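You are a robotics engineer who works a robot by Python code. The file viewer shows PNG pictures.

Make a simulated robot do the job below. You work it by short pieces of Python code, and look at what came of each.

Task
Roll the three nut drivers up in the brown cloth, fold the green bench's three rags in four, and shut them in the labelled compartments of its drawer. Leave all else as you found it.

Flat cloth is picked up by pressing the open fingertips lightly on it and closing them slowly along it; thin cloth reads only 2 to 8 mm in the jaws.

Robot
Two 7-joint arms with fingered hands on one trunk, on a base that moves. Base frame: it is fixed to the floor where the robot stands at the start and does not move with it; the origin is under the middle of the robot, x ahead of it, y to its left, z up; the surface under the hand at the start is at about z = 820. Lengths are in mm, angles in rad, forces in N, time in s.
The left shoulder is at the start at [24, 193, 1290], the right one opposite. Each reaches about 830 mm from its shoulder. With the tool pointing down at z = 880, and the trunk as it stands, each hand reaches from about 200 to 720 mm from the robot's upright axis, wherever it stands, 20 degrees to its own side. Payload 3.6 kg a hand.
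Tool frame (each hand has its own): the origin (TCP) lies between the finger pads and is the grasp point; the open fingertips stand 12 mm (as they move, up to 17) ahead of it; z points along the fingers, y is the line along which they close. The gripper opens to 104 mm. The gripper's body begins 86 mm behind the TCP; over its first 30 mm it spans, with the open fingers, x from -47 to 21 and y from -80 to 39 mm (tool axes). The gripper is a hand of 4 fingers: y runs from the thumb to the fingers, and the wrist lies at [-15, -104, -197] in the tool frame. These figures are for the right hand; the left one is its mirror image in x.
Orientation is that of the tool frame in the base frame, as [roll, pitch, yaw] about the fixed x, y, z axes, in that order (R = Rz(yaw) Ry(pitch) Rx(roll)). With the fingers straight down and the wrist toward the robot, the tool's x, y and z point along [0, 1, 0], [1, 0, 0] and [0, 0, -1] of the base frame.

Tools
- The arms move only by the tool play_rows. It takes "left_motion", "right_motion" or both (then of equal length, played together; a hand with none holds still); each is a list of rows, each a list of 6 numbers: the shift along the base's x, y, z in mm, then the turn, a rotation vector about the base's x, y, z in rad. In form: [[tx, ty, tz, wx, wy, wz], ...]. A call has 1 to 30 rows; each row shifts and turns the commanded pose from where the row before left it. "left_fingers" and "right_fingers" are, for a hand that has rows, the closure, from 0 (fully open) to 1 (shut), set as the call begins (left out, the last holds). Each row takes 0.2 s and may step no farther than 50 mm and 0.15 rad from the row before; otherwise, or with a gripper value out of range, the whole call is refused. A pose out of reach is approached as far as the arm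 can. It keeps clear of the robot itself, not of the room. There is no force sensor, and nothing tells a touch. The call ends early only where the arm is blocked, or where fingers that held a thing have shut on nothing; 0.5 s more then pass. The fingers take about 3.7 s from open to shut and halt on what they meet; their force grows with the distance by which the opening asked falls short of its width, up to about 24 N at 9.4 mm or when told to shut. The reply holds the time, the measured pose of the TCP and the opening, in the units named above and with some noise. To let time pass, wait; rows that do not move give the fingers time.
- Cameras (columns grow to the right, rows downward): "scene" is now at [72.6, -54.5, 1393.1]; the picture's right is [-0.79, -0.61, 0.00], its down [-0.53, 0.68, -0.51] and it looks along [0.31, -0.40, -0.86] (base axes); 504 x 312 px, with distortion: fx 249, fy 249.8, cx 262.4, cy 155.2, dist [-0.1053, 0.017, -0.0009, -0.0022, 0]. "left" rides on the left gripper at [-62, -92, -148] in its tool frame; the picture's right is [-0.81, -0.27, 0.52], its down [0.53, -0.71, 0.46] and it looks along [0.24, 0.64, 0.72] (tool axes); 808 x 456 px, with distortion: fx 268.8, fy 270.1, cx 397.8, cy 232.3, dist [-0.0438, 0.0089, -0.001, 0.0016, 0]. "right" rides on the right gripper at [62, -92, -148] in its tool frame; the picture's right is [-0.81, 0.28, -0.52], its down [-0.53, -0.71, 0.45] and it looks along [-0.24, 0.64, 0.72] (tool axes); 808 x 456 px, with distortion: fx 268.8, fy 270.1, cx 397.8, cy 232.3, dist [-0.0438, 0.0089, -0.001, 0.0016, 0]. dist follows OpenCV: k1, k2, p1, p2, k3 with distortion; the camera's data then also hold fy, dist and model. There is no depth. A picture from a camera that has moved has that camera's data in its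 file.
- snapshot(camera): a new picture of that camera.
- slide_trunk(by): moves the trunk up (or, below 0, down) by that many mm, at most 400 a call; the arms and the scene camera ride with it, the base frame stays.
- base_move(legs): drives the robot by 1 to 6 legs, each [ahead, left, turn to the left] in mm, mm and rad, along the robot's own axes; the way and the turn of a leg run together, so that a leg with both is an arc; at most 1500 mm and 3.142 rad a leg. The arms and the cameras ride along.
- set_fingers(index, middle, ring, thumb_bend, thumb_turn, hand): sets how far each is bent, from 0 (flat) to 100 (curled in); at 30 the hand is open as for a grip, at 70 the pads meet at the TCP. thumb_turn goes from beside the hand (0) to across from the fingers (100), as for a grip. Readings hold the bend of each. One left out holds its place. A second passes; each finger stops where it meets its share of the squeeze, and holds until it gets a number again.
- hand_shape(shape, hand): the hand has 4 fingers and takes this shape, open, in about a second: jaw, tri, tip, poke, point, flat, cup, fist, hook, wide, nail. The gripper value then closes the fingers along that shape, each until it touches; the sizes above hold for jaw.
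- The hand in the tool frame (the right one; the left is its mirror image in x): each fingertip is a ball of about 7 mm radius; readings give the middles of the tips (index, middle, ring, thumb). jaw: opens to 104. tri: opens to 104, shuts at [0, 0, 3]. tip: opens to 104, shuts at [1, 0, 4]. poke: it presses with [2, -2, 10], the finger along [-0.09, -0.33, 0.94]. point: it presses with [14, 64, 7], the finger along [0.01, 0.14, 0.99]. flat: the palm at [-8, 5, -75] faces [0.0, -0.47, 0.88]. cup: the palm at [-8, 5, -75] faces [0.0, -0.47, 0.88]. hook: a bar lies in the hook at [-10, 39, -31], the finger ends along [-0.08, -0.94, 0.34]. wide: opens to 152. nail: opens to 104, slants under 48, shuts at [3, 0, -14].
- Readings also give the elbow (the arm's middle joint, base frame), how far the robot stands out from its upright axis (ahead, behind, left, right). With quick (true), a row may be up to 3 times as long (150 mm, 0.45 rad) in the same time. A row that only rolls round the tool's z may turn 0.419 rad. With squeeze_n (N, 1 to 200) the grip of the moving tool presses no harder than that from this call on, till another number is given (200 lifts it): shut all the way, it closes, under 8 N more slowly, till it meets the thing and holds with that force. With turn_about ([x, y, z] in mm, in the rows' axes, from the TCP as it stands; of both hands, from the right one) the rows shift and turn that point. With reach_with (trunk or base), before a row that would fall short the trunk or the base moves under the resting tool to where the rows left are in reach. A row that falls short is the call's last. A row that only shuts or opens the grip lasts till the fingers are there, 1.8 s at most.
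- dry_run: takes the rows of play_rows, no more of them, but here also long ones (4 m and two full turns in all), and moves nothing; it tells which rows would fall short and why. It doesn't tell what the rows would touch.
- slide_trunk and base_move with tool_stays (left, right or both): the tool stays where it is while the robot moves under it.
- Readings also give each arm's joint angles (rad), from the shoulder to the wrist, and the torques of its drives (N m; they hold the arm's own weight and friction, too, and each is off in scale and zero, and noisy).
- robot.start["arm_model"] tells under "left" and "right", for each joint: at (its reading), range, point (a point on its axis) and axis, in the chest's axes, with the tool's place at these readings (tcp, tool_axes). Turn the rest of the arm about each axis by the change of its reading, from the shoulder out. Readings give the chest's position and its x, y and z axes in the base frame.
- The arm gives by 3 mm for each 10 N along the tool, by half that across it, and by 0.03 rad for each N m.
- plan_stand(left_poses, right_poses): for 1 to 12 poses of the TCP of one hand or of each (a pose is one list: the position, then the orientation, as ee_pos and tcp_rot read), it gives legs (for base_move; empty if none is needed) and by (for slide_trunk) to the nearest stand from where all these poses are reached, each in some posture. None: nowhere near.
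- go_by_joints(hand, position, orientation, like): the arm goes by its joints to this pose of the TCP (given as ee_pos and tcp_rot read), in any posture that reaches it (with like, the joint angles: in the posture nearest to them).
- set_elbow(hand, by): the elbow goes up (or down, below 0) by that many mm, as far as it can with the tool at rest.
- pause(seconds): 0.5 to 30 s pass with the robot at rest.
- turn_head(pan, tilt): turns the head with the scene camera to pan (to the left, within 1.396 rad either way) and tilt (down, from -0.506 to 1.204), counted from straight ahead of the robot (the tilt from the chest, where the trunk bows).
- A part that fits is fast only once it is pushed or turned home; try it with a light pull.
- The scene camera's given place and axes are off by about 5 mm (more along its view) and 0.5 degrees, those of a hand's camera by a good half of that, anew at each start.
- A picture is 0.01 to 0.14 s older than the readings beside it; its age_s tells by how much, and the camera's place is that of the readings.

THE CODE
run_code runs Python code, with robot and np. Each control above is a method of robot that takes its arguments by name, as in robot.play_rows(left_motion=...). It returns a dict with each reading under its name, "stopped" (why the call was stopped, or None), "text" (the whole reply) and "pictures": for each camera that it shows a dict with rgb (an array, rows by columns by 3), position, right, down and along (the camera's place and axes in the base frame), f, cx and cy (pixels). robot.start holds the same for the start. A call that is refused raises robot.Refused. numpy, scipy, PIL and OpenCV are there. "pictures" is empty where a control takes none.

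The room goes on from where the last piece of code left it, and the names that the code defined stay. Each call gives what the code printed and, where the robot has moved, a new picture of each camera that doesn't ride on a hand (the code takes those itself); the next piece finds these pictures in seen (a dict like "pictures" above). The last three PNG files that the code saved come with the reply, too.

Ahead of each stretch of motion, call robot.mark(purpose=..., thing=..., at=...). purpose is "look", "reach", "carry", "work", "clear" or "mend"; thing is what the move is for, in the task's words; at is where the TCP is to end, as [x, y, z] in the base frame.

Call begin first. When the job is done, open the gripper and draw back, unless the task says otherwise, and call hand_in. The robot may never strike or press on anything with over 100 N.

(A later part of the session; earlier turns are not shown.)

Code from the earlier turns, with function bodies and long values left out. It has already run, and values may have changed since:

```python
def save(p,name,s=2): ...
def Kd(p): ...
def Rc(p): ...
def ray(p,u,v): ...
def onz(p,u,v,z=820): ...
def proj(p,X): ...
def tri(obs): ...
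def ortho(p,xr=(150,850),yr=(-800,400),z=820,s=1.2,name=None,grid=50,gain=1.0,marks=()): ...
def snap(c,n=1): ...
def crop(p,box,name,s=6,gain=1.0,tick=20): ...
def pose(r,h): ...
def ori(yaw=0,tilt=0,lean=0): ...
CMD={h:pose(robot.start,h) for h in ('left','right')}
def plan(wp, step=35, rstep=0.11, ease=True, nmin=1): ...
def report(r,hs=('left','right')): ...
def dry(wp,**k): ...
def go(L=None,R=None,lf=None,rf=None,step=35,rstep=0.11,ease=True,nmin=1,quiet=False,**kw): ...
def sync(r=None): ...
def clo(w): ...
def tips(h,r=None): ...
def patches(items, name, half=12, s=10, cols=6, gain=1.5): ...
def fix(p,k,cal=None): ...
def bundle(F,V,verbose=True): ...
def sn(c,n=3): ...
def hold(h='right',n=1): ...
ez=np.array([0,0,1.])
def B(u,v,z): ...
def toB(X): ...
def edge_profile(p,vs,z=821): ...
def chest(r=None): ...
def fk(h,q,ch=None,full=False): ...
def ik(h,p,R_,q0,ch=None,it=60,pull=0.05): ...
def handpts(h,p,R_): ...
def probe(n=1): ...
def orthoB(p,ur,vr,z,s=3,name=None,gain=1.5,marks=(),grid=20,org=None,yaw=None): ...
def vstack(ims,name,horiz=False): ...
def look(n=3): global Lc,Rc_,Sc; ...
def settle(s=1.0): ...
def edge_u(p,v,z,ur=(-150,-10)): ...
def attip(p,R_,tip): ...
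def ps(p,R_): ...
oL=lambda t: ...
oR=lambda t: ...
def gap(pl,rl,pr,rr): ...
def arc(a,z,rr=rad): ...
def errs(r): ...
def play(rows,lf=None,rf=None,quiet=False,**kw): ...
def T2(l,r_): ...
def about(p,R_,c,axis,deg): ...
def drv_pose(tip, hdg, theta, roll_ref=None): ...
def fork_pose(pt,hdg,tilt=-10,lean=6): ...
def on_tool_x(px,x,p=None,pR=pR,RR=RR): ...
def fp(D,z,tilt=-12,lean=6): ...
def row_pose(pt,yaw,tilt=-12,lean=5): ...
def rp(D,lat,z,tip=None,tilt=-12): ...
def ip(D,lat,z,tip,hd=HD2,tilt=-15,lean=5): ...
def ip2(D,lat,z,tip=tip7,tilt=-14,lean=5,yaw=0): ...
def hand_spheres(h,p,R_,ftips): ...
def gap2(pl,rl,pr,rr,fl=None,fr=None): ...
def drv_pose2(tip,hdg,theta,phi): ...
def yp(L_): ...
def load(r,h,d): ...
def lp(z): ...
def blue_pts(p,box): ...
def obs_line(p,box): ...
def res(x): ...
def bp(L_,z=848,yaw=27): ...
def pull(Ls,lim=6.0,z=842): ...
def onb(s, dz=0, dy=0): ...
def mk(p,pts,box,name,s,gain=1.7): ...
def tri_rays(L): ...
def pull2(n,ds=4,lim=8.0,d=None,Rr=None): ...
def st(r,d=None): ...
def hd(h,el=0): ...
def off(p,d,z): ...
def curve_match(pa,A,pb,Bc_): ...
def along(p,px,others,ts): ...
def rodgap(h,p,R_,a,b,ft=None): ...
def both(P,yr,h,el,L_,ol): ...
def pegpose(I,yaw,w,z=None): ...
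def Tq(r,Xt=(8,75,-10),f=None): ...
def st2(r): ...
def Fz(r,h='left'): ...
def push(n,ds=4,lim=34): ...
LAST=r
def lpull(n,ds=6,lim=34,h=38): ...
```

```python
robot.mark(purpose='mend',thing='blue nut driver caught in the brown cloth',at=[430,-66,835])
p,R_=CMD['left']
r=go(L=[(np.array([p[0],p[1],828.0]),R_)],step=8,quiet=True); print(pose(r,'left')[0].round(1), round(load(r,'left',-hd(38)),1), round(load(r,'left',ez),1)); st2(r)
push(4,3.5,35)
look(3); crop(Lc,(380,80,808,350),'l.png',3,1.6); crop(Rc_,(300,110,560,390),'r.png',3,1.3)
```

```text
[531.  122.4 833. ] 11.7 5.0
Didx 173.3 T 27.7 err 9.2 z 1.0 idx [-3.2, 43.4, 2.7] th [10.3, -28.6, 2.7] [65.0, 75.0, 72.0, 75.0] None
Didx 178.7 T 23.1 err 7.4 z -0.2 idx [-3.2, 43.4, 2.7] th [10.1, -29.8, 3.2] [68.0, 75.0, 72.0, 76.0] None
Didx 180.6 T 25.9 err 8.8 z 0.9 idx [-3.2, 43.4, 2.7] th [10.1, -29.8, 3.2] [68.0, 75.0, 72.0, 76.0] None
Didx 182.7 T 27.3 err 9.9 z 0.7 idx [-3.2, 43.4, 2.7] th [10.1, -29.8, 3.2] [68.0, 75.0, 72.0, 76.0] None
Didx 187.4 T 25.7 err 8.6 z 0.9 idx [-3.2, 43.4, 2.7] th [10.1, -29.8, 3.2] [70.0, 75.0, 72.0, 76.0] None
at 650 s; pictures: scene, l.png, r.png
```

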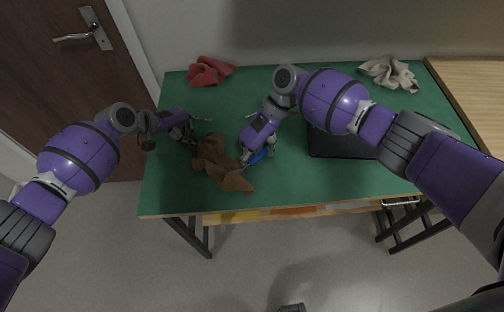

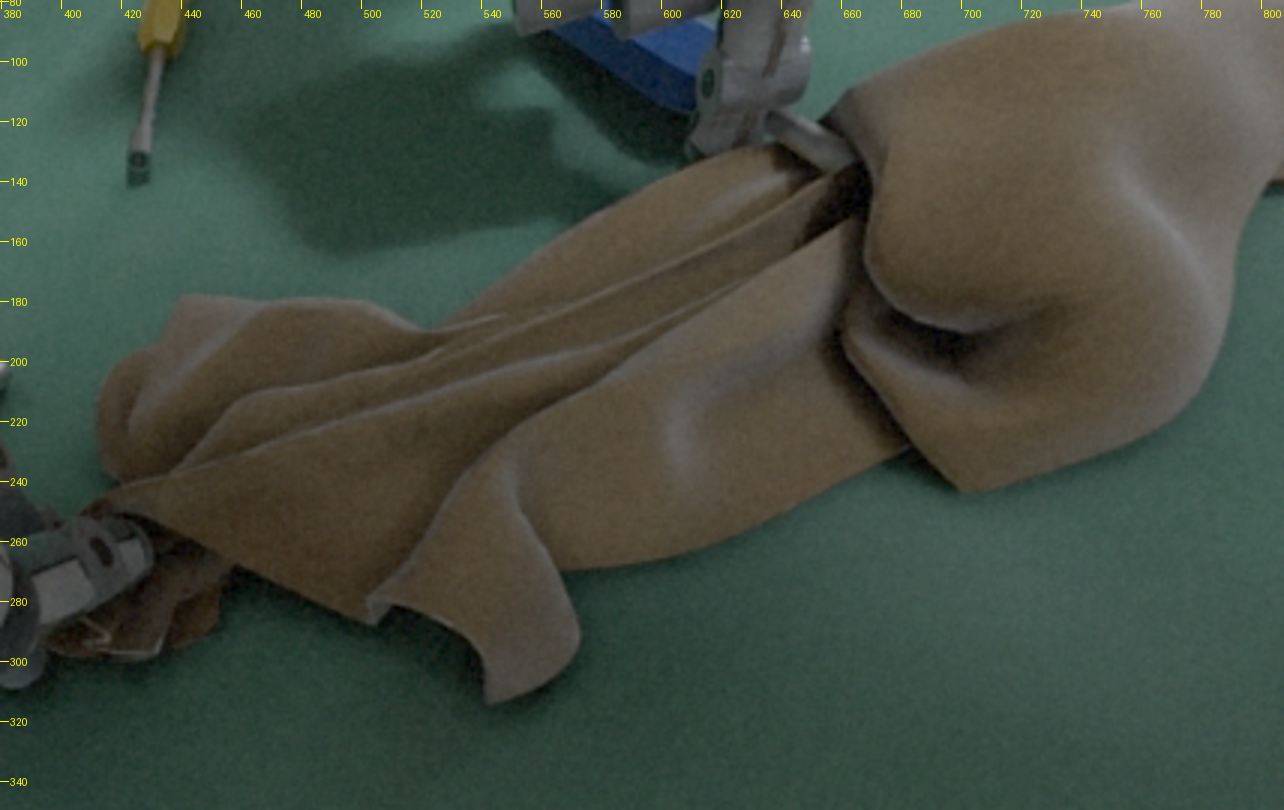

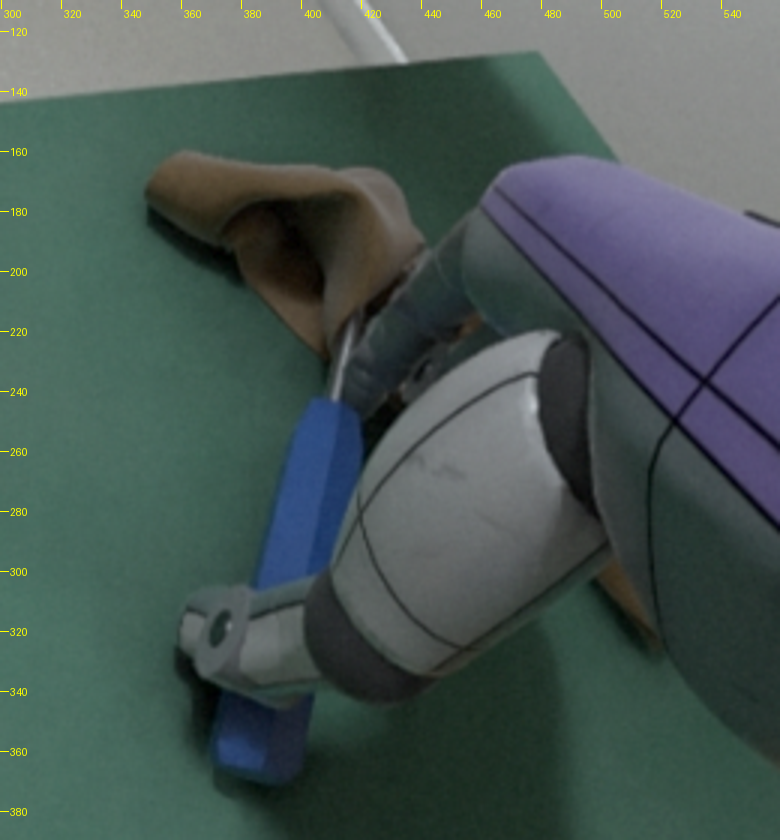

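```python
p,R_=CMD['left']
pm=pose(LAST,'left')[0]
print(p,pm)
tgt=np.array([pm[0],pm[1],823.0])+5*hd(38)
r=go(L=[(tgt,R_)],step=8,quiet=True); print(pose(r,'left')[0].round(1), round(load(r,'left',-hd(38)),1), round(load(r,'left',ez),1)); st2(r)
if not r['stopped']: push(4,4,35)
look(3); crop(Lc,(380,80,808,350),'l.png',3,1.6); crop(Rc_,(300,110,560,390),'r.png',3,1.3)
```

```text
[538.62145397 131.69948343 828.        ] [533.  120.2 832.5]
[535.  116.1 831.6] 5.9 8.6
Didx 187.5 T 20.2 err 6.7 z 0.3 idx [-3.1, 42.4, 2.7] th [9.8, -31.2, 3.4] [72.0, 75.0, 72.0, 76.0] None
Didx 190.6 T 22.1 err 7.7 z 0.3 idx [-3.1, 42.4, 2.7] th [9.8, -31.2, 3.4] [72.0, 75.0, 72.0, 76.0] None
Didx 206.7 T 4.3 err -0.4 z -1.9 idx [-2.2, 38.1, 3.3] th [2.7, -34.7, 2.9] [73.0, 75.0, 72.0, 79.0] None
at 653 s; pictures: scene, l.png, r.png
```

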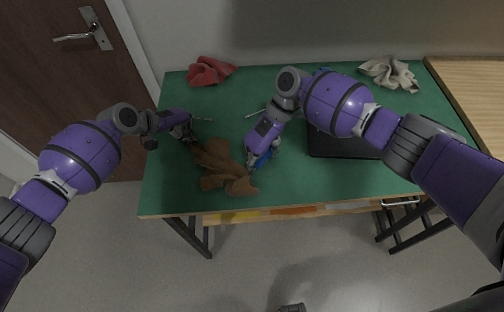

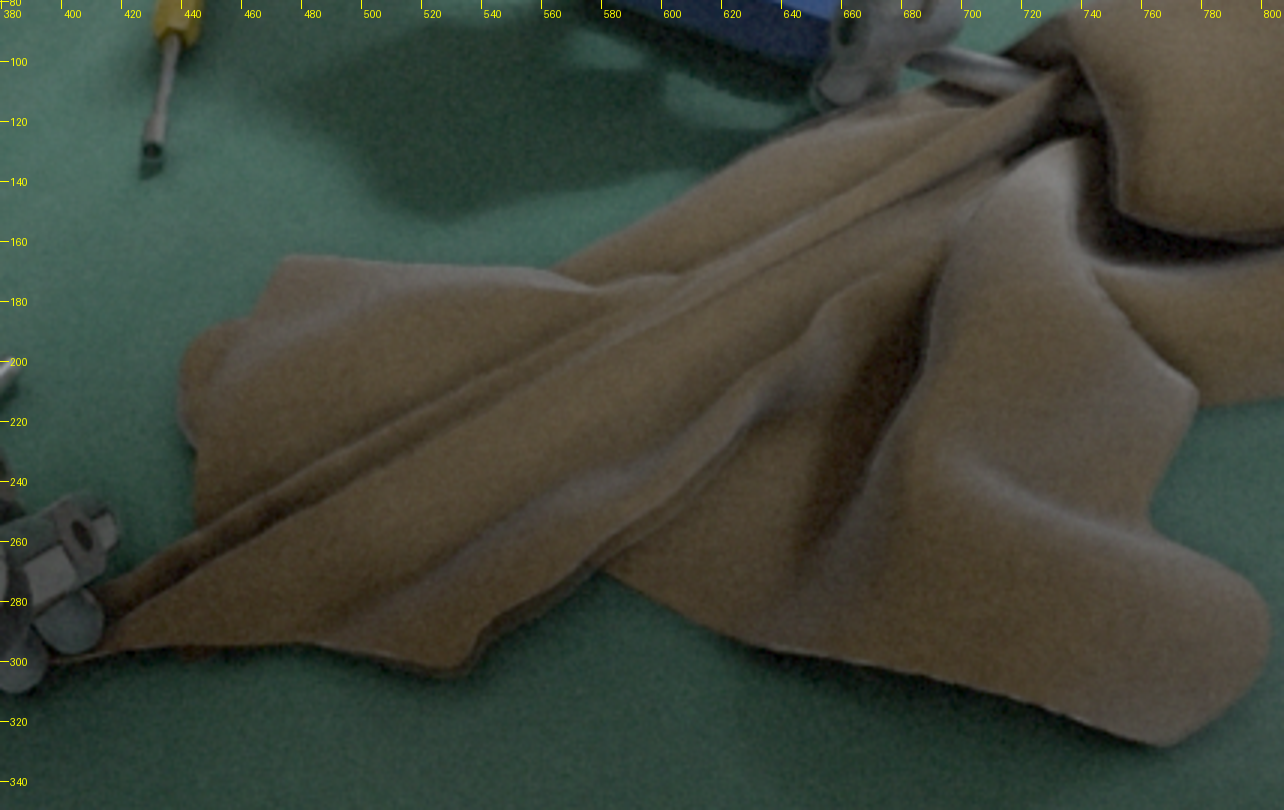

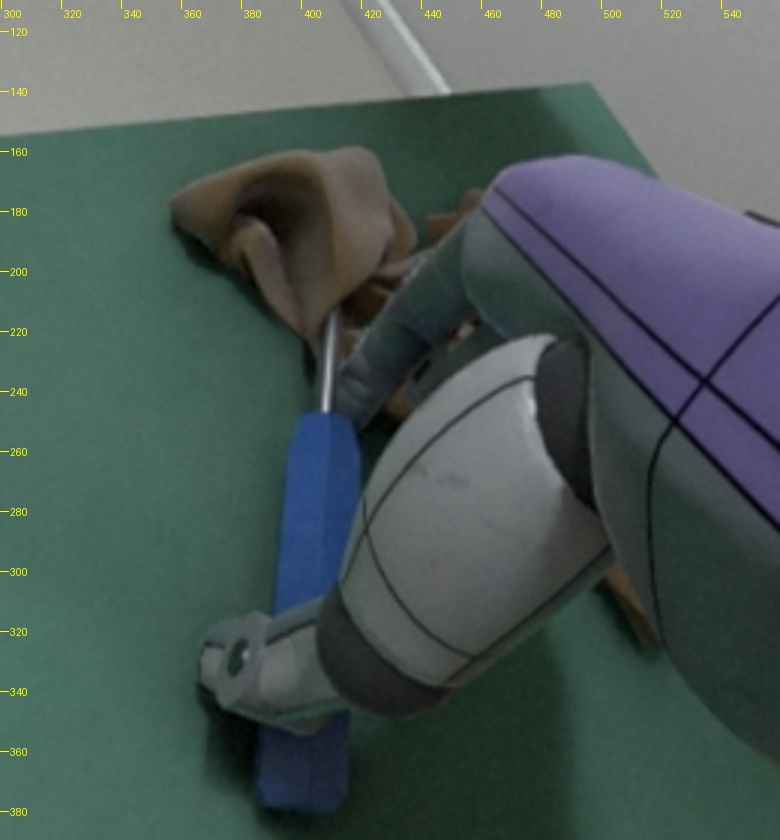

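```python
look(5)
orthoB(Sc,(-220,180),(-200,260),825,2.5,'s.png',1.5)
orthoB(Lc,(-220,180),(-200,260),825,2.5,'l.png',1.8)
crop(Lc,(360,40,808,380),'r.png',3,1.8)
```

```text
at 659 s; pictures: s.png, l.png, r.png
```

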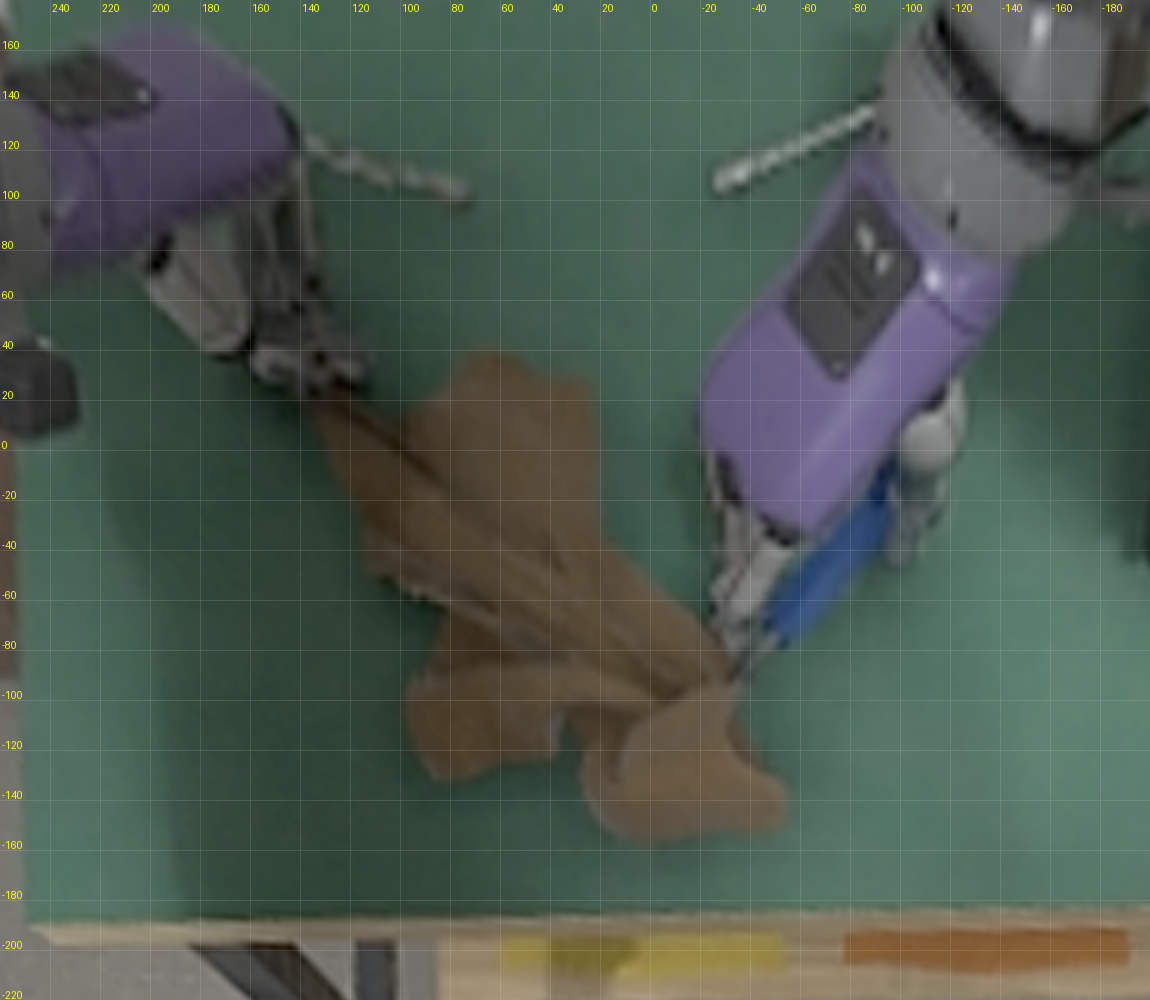

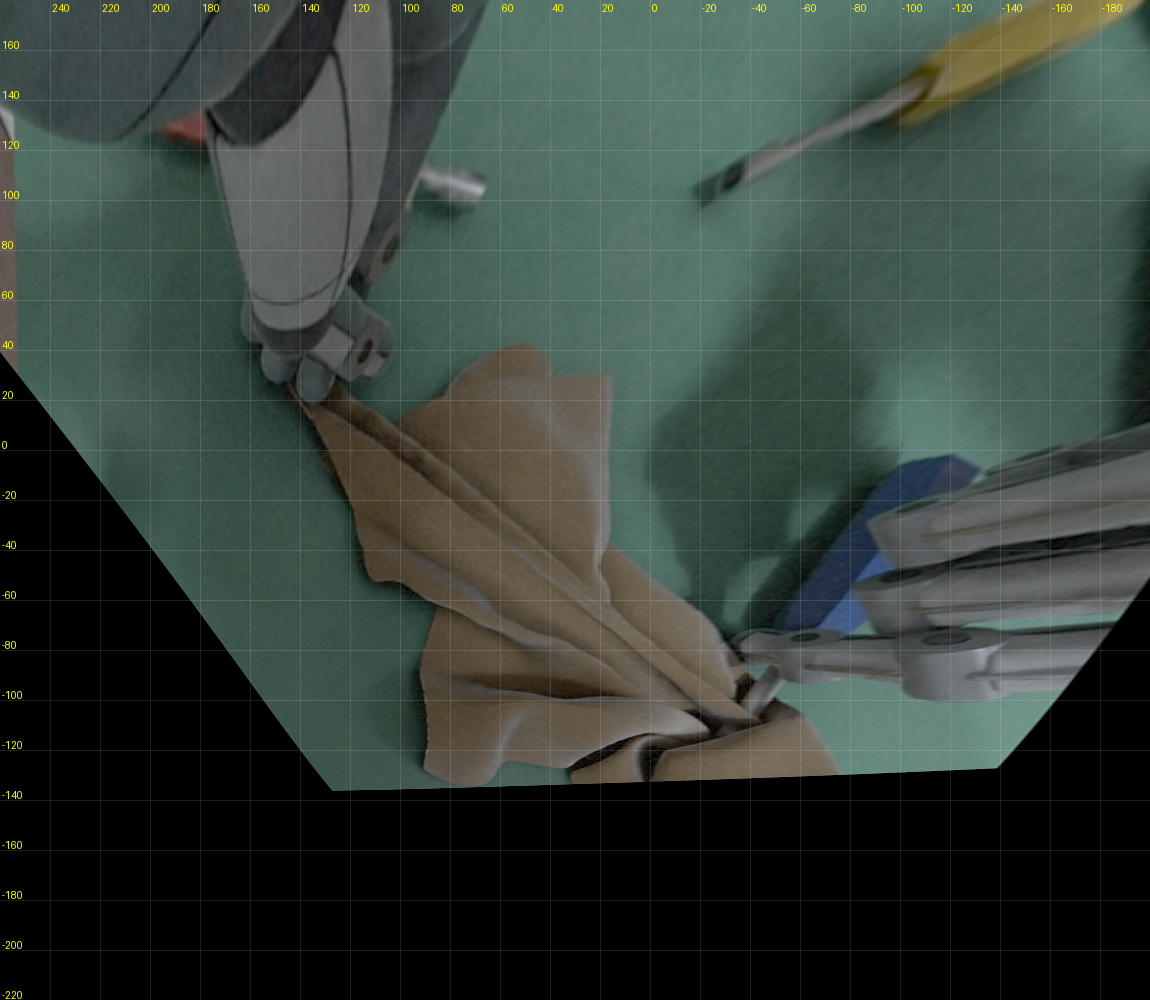

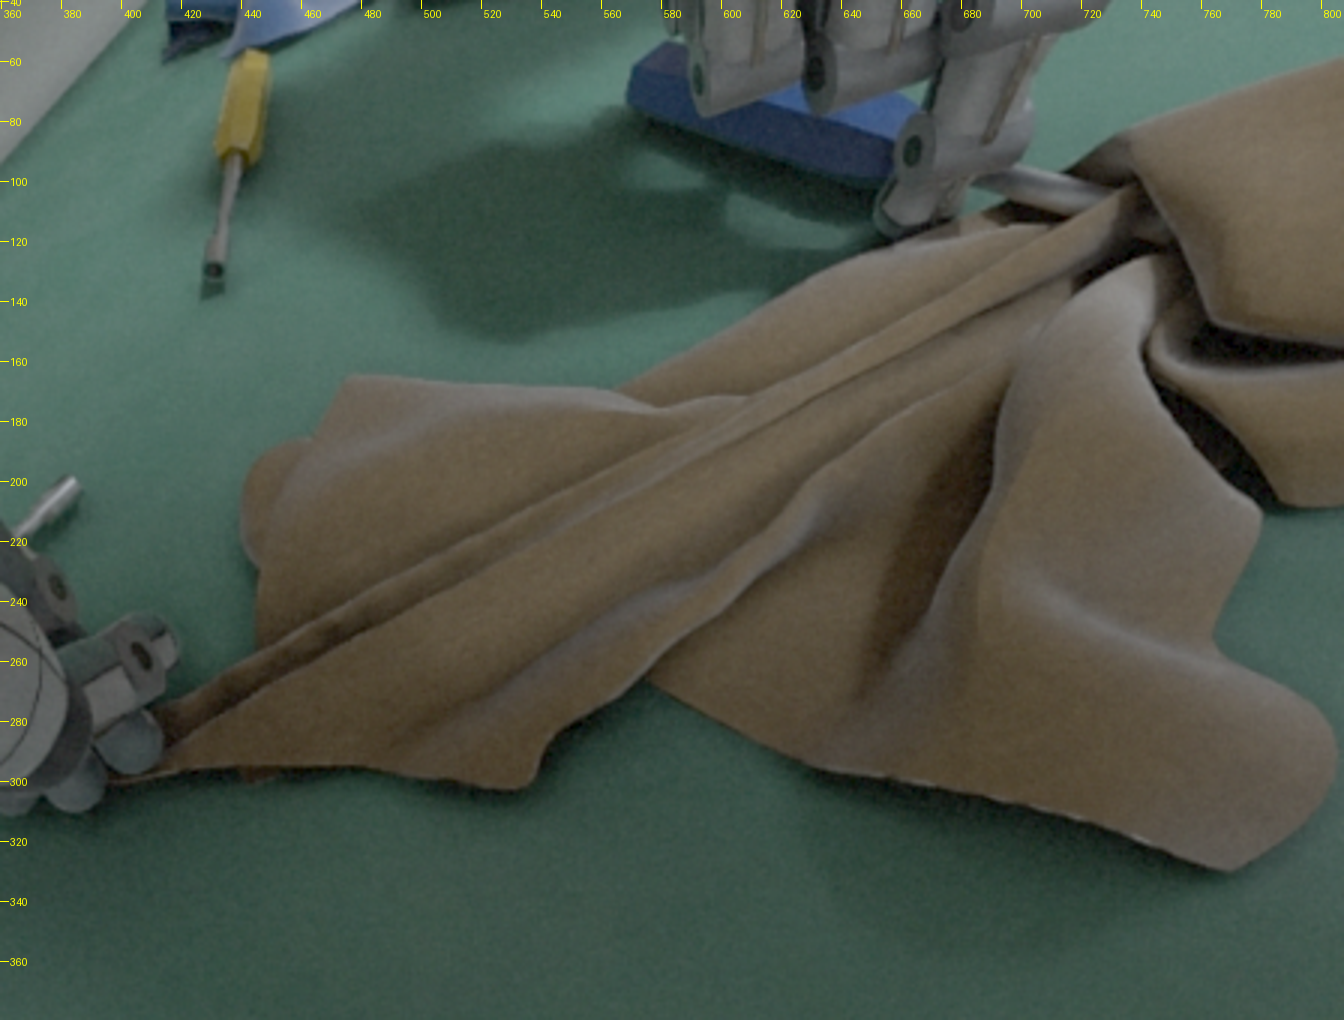

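```python
sync()
pl,rl=CMD['left']; pr,rr=CMD['right']
print(toB(pl),toB(pr))
Lw=[(pl+[0,0,25],rl),(B(10,150,890),ori(-40,-4,-2)),(B(-70,135,905),ori(-25,0,0))]
Rw=[(pr+[0,0,25],rr),(pr+[5,-10,65],ori(95,0,0)),(B(20,-50,910),ori(40,0,0))]
for a,b in zip(Lw,Rw): print(gap2(a[0],a[1],b[0],b[1]))
dry({'left':Lw,'right':Rw})
```

```text
[ 31.64462692 137.03162988 830.9       ] [-58.37808079 -70.79159331 833.1       ]
(np.float64(152.5), 15, 23)
(np.float64(162.5), 15, 23)
(np.float64(138.7), 15, 15)
dry 15 every row is in reach
left fingertips at the last pose, as now bent (base frame): [[428.0, 133.0, 897.0], [431.0, 148.0, 900.0], [447.0, 160.0, 898.0], [438.0, 114.0, 903.0]]
right fingertips at the last pose, as now bent (base frame): [[528.0, -41.0, 907.0], [502.0, -74.0, 958.0], [510.0, -88.0, 966.0], [471.0, -85.0, 907.0]]
at 660 s; pictures: scene
```

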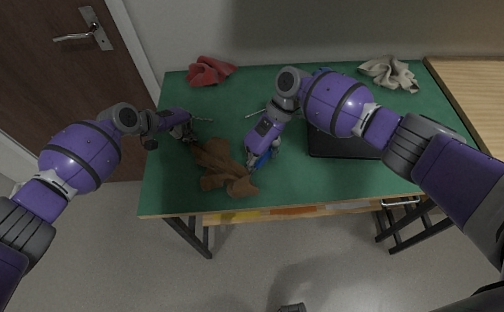

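```python
robot.mark(purpose='reach',thing='corners of the brown cloth',at=B(-70,135,905).tolist())
r=go(L=[(pl+[0,0,14],rl)],R=[(pr+[0,0,14],rr)],lf=clo(75),rf=clo(80),step=4,ease=False,quiet=True)
Lw=[(pl+[0,0,35],rl),(B(0,148,895),ori(-38,-4,-2)),(B(-70,135,905),ori(-25,0,0))]
Rw=[(pr+[0,0,38],rr),(pr+[8,-8,70],ori(95,0,0)),(B(20,-50,910),ori(40,0,0))]
r=go(L=Lw,R=Rw,step=30,rstep=0.13)
r=robot.hand_shape(shape='jaw',hand='right'); LAST=r
look(5)
save(Lc,'l.png',2); save(Rc_,'r.png',2); orthoB(Sc,(-220,180),(-200,260),825,2.5,'s.png',1.5)
```

```text
left pos [435.8 134.2 898.1] err [ 0.2  4.  -6.9] rerr [0.  0.3 0.4] w 73.4 bend [41.0, 41.0, 41.0, 42.0, 99.0] elbow [144.0, 396.0, 1099.0]
right pos [498.6 -63.7 909.5] err [-2.8  1.  -0.5] rerr [ 0.3 -0.2  1.6] w 80.1 bend [38.0, 93.0, 95.0, 40.0, 99.0] elbow [206.0, -329.0, 1095.0]
["left joints allow a turn about the tool's z of: [3.316, -1.396]", "right joints allow a turn about the tool's z of: [2.618, -1.396]"]
at 666 s; pictures: scene, l.png, r.png, s.png
```

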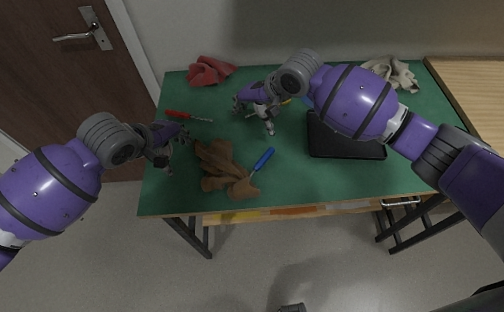

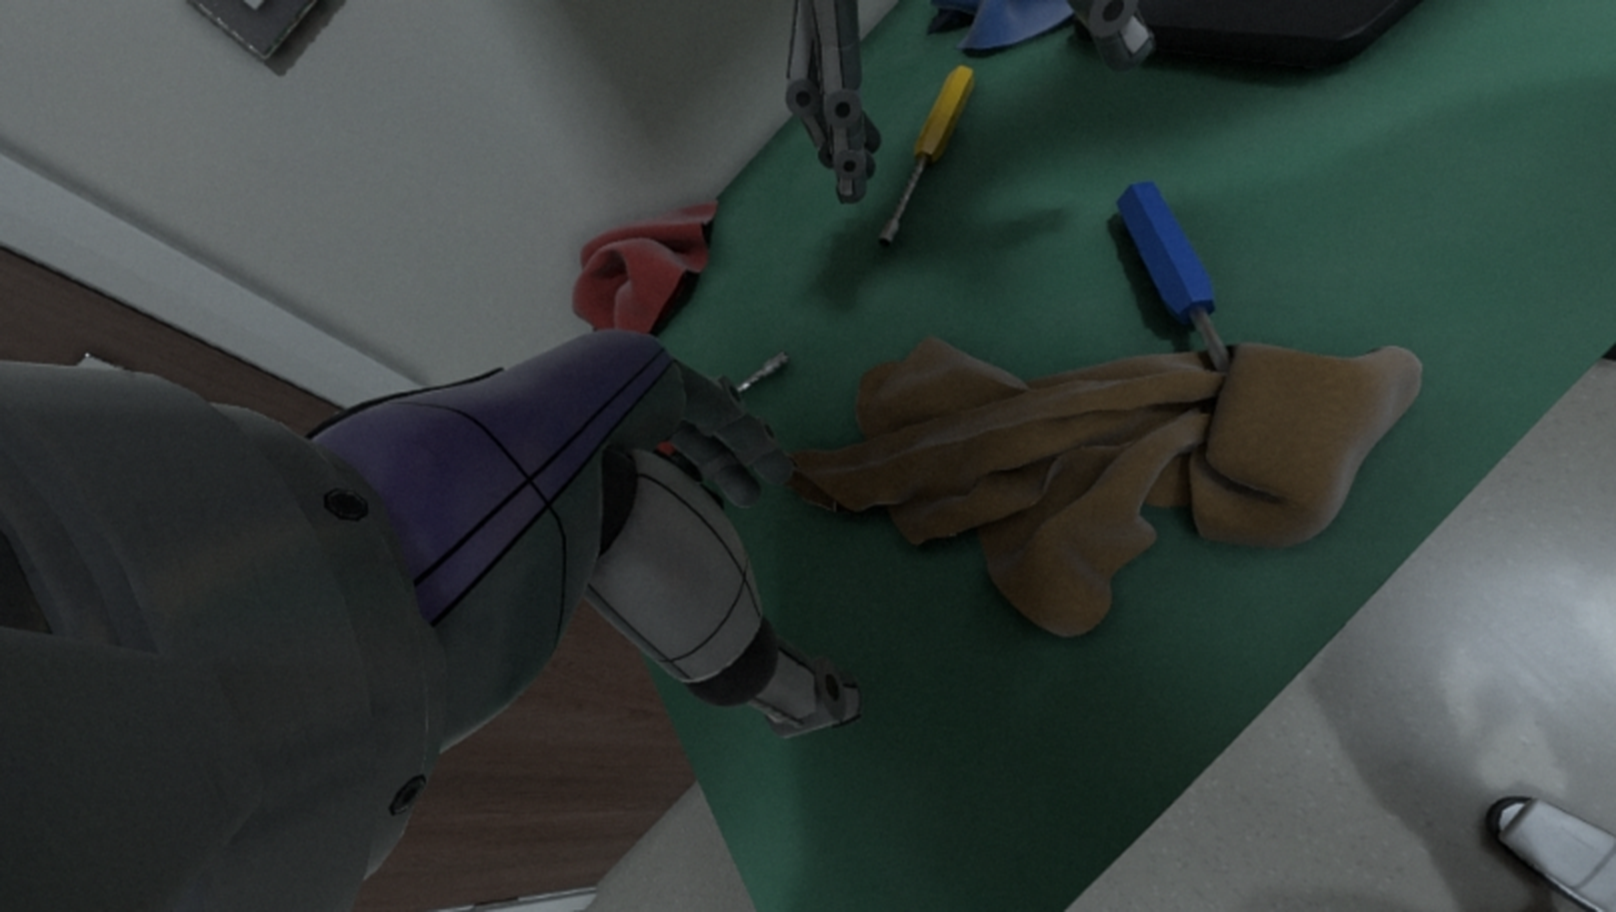

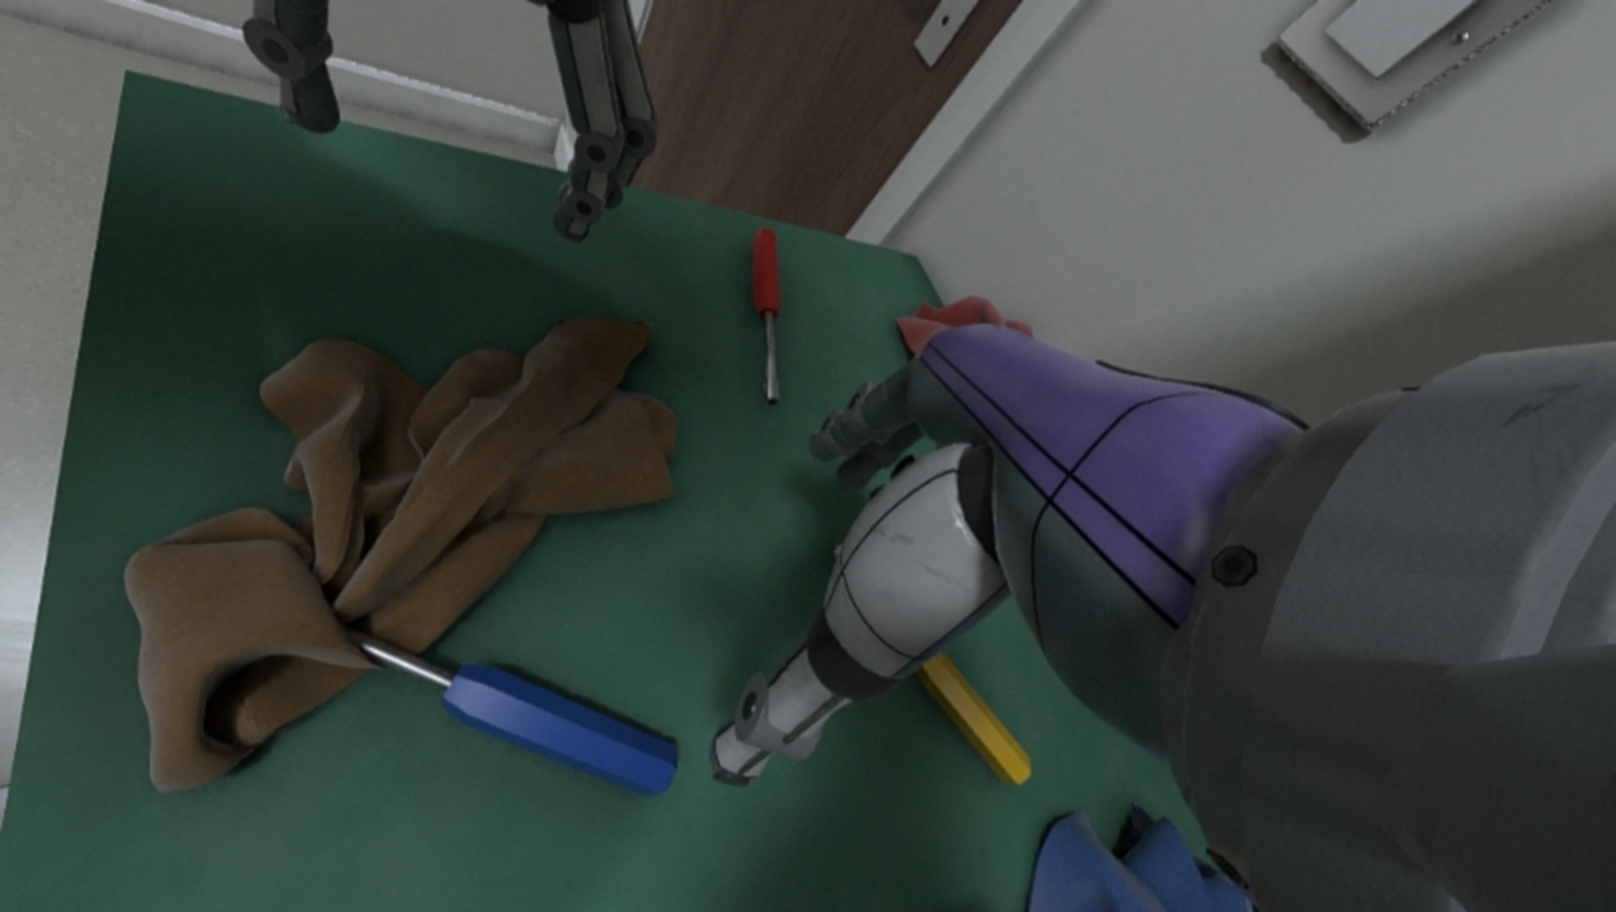

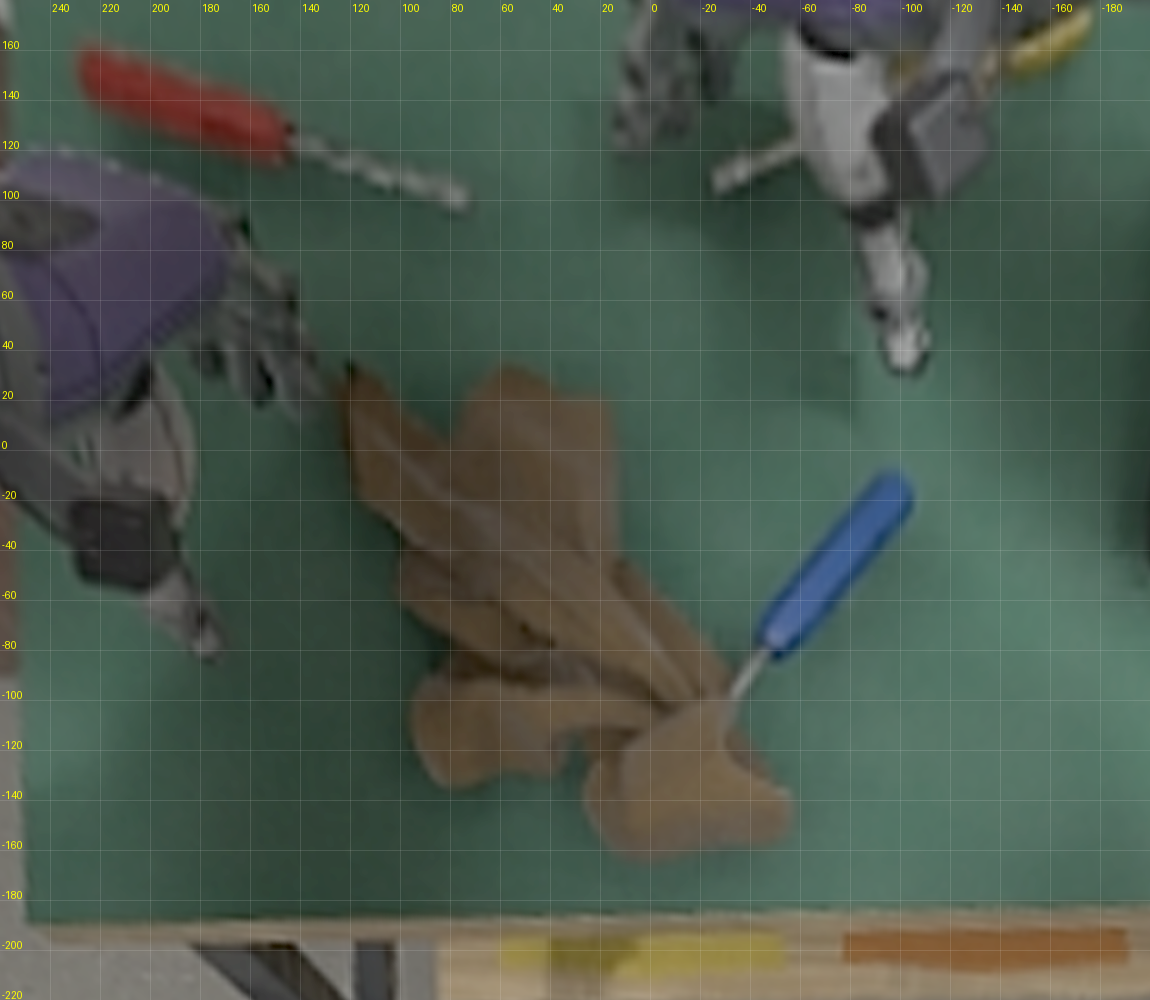

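```python
sync()
crop(Lc,(380,150,730,330),'l.png',4,1.8); crop(Rc_,(50,140,360,410),'r.png',4,1.8)
orthoB(Rc_,(-180,60),(-120,160),828,4,'s.png',1.8)
```

```text
at 666 s; pictures: l.png, r.png, s.png
```

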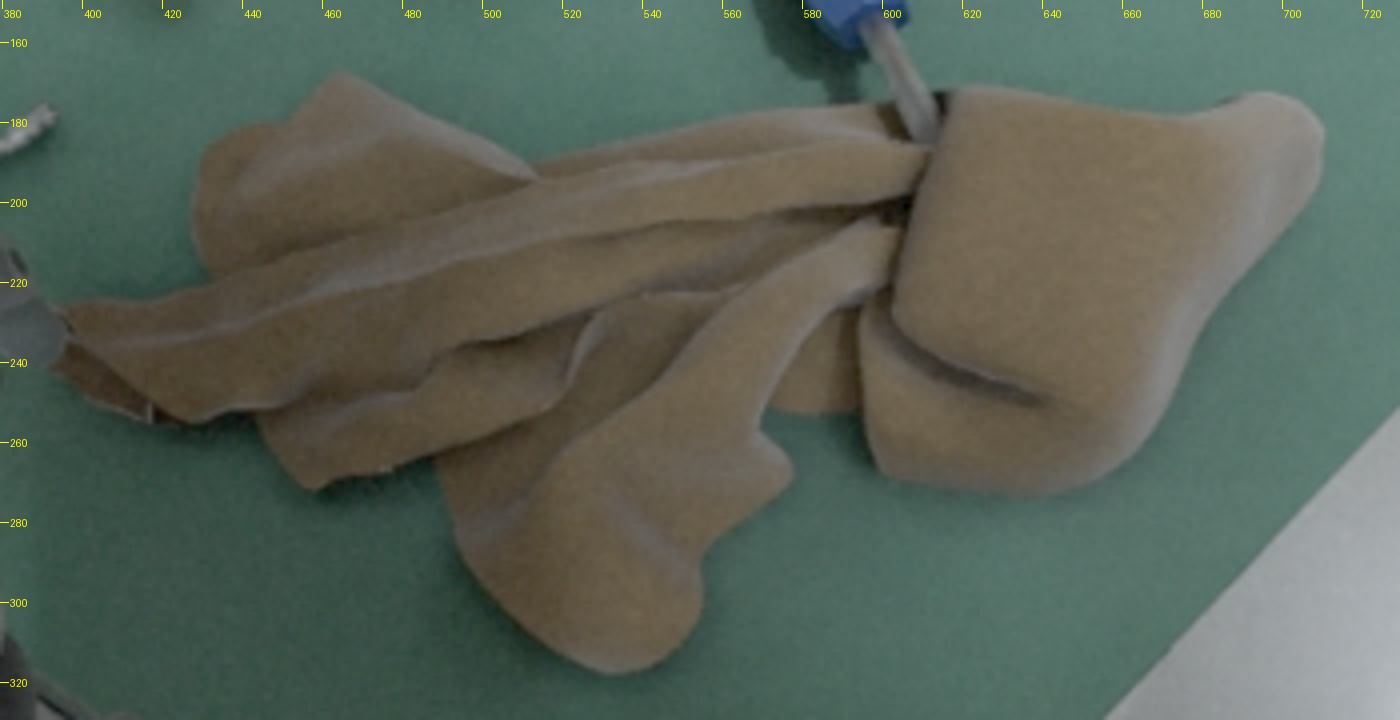

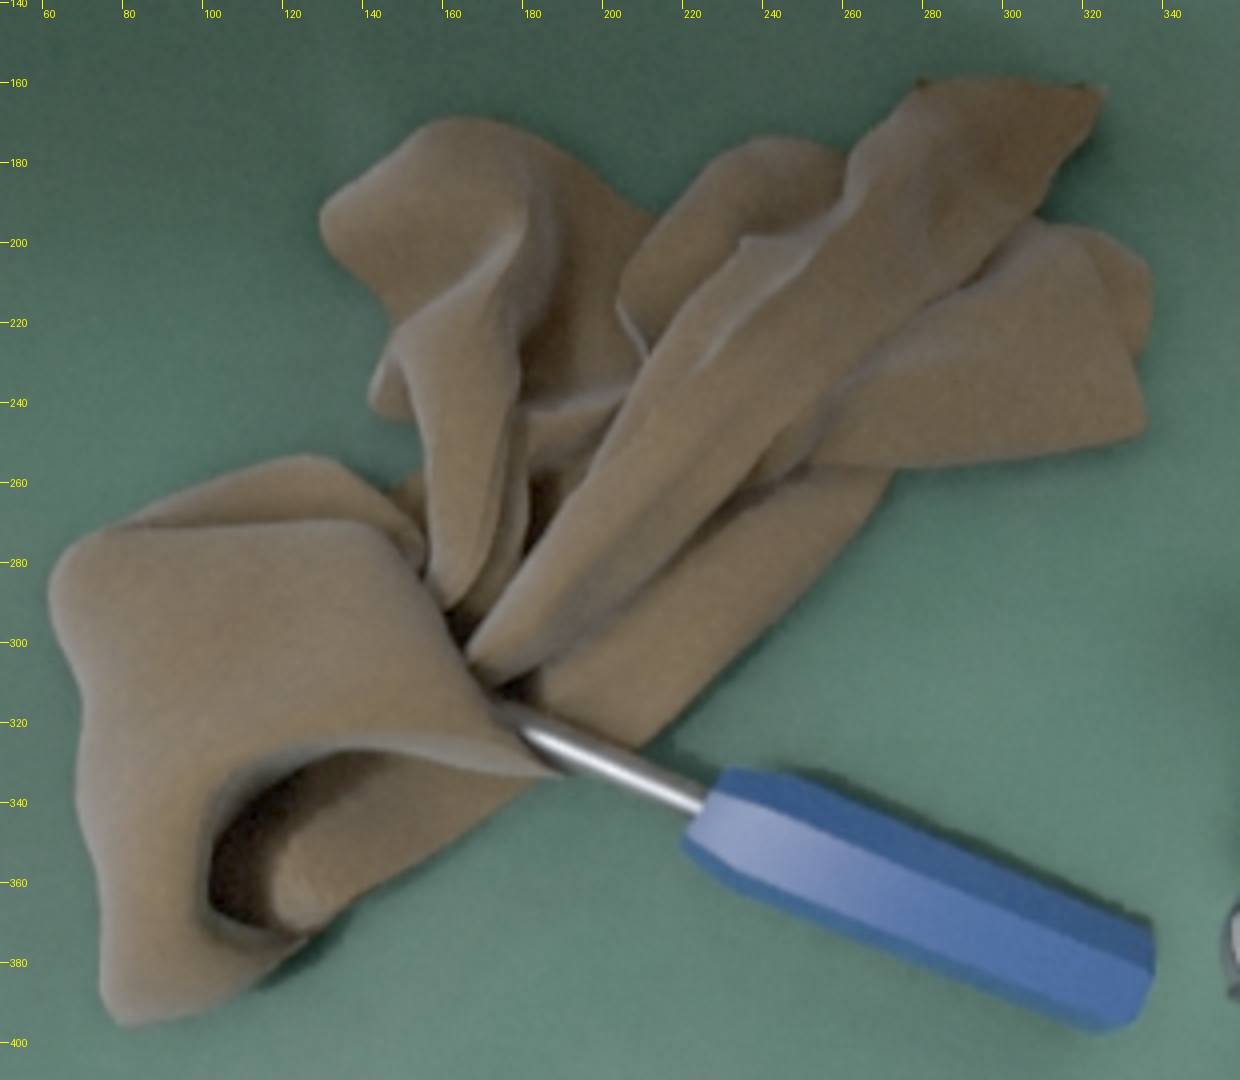

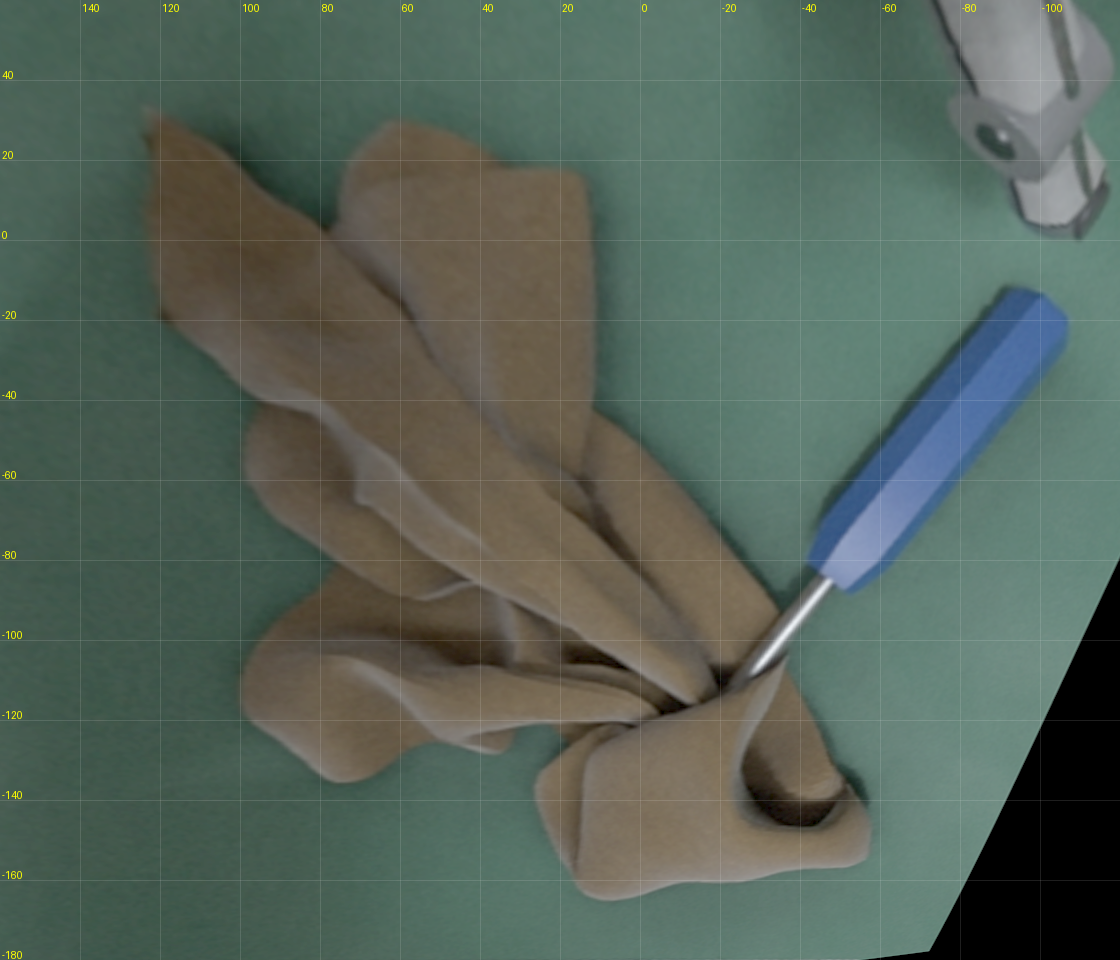

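```python
print(toB(T2((395,227),(325,162))).round(), toB(T2((427,254),(280,160))).round(), toB(T2((465,168),(335,247))).round(), toB(T2((535,317),(130,195))).round())
K=B(8,106,834); RK=ori(-50,0,0)
robot.mark(purpose='reach',thing='corner of the brown cloth',at=K.tolist())
pr,rr=CMD['right']
print(gap2(K,RK,pr,rr))
r=go(L=[(B(-5,112,885),ori(-45,0,0)),(K+[0,0,22],RK),(K,RK)],lf=clo(64),step=[30,25,12])
look(3); crop(Lc,(300,150,600,400),'l.png',3,1.8); crop(Rc_,(150,80,420,300),'r.png',3,1.8)
```

```text
Traceback (most recent call last):
  File "code221", line 1, in <module>
    print(toB(T2((395,227),(325,162))).round(), toB(T2((427,254),(280,160))).round(), toB(T2((465,168),(335,247))).round(), toB(T2((535,317),(130,195))).round())
          ~~~^^^^^^^^^^^^^^^^^^^^^^^^^
  File "code20", line 2, in toB
    def toB(X): X=np.asarray(X)-BC; return np.stack([X@bu,X@bv,X@ez],-1)
                  ~~~~~~~~~~^^^
ValueError: setting an array element with a sequence. The requested array has an inhomogeneous shape after 1 dimensions. The detected shape was (2,) + inhomogeneous part.
at 666 s; pictures: none, as the robot has not moved
```

```python
def TB(l,r_):
    X,e=T2(l,r_); return toB(X).round(),np.round(e,1)
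print(TB((395,227),(325,162)), TB((427,254),(280,160)), TB((465,168),(335,247)), TB((535,317),(130,195)))
K=B(8,106,834); RK=ori(-50,0,0)
robot.mark(purpose='reach',thing='corner of the brown cloth',at=K.tolist())
pr,rr=CMD['right']
print(gap2(K,RK,pr,rr))
r=go(L=[(B(-5,112,885),ori(-45,0,0)),(K+[0,0,22],RK),(K,RK)],lf=clo(64),step=[30,25,12])
look(3); crop(Lc,(300,150,600,400),'l.png',3,1.8); crop(Rc_,(150,80,420,300),'r.png',3,1.8)
```

```text
(array([ 26., 113., 837.]), array([0.7, 0.7])) (array([-25., 111., 835.]), array([3.6, 3.6])) (array([ 15.,  15., 830.]), array([0.8, 0.8])) (array([-133.,   84.,  817.]), array([4.5, 4.5]))
(np.float64(65.6), 2, 0)
left pos [509.   91.9 833.2] err [-0.3  0.4 -0.8] rerr [0.3 0.  0.3] w 62.7 bend [46.0, 45.0, 45.0, 46.0, 99.0] elbow [211.0, 324.0, 1096.0]
["left joints allow a turn about the tool's z of: [0.873, -2.269]"]
at 668 s; pictures: scene, l.png, r.png
```

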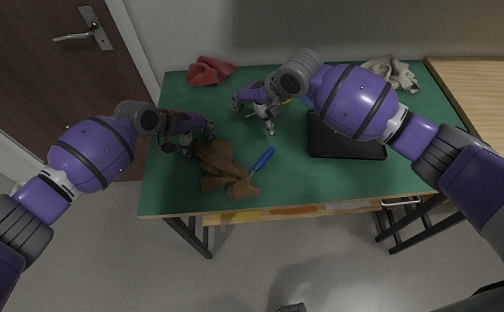

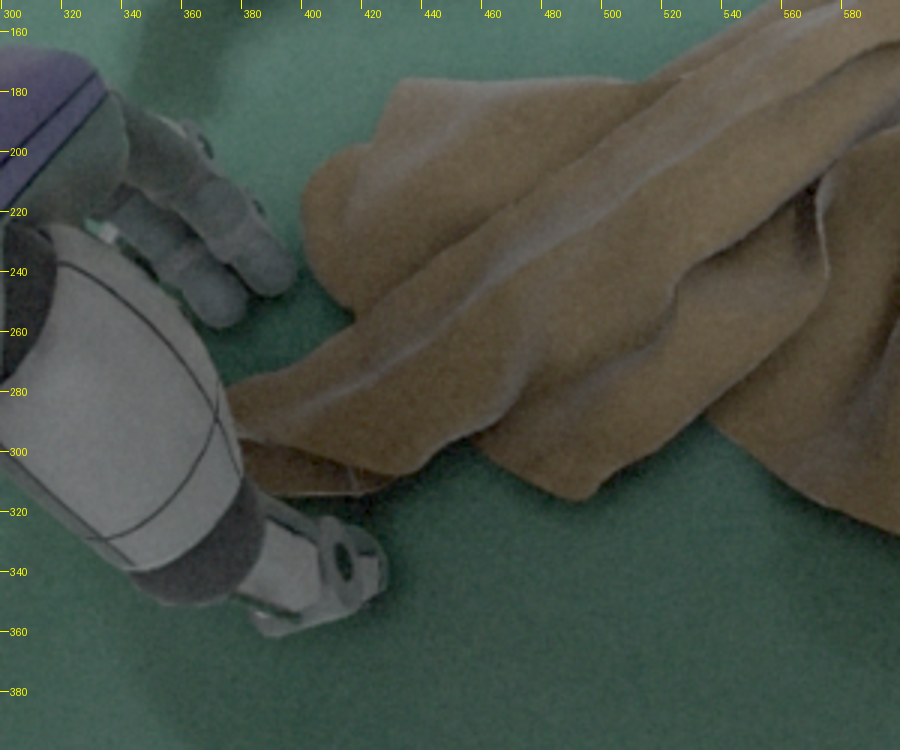

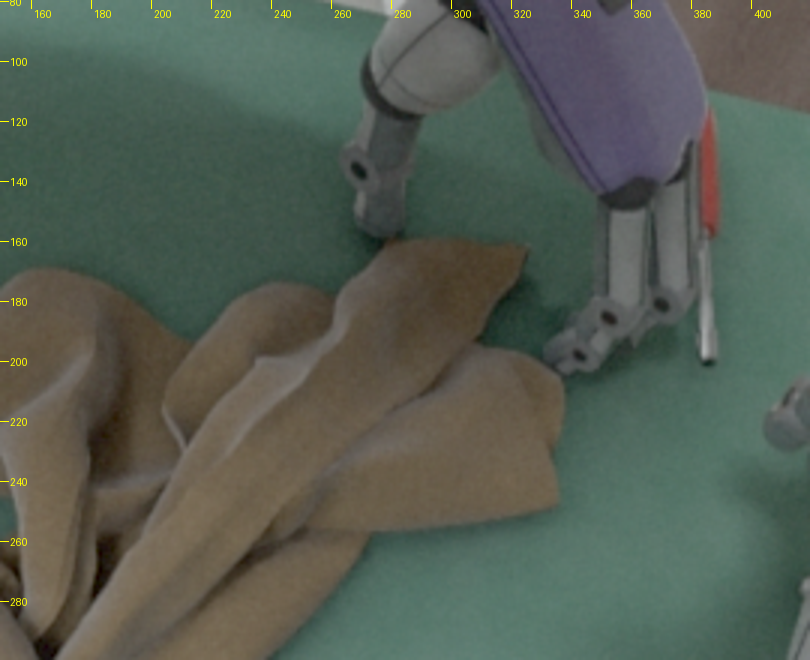

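```python
robot.mark(purpose='work',thing='brown cloth',at=B(-5,90,900).tolist())
r=play(hold('left',1),lf=1.0,squeeze_n=200,quiet=True)
r=play(hold('left',2),quiet=True); print(r['left_bend'],r['left_gripper_width'])
r=go(L=[(B(0,98,865),RK),(B(-8,88,905),ori(-48,-5,0))],step=20)
look(3); crop(Lc,(300,150,700,456),'l.png',3,1.8); crop(Rc_,(50,0,420,400),'r.png',2,1.8)
Lw=[(B(-5,70,1020),ori(-40,-20,0)),(B(20,60,1170),ori(-35,-35,0))]
Rw=[(B(10,-110,925),ori(45,-10,0)),(B(0,-150,935),ori(50,-25,0))]
dry({'left':Lw,'right':Rw})
```

```text
[69.0, 70.0, 72.0, 70.0, 100.0] 0.0
left pos [491.2  75.6 905.2] err [ 0.1 -0.1  0.2] rerr [ 0.4 -0.3  0.1] w 0.0 bend [68.0, 71.0, 72.0, 70.0, 100.0] elbow [196.0, 357.0, 1107.0]
["left joints allow a turn about the tool's z of: [1.571, -3.142]"]
dry 9 every row is in reach
left fingertips at the last pose, as now bent (base frame): [[517.0, 36.0, 1169.0], [524.0, 50.0, 1167.0], [530.0, 66.0, 1169.0], [511.0, 47.0, 1162.0]]
right fingertips at the last pose, as now bent (base frame): [[499.0, -117.0, 957.0], [513.0, -127.0, 956.0], [524.0, -138.0, 960.0], [435.0, -202.0, 909.0]]
at 676 s; pictures: scene, l.png, r.png
```

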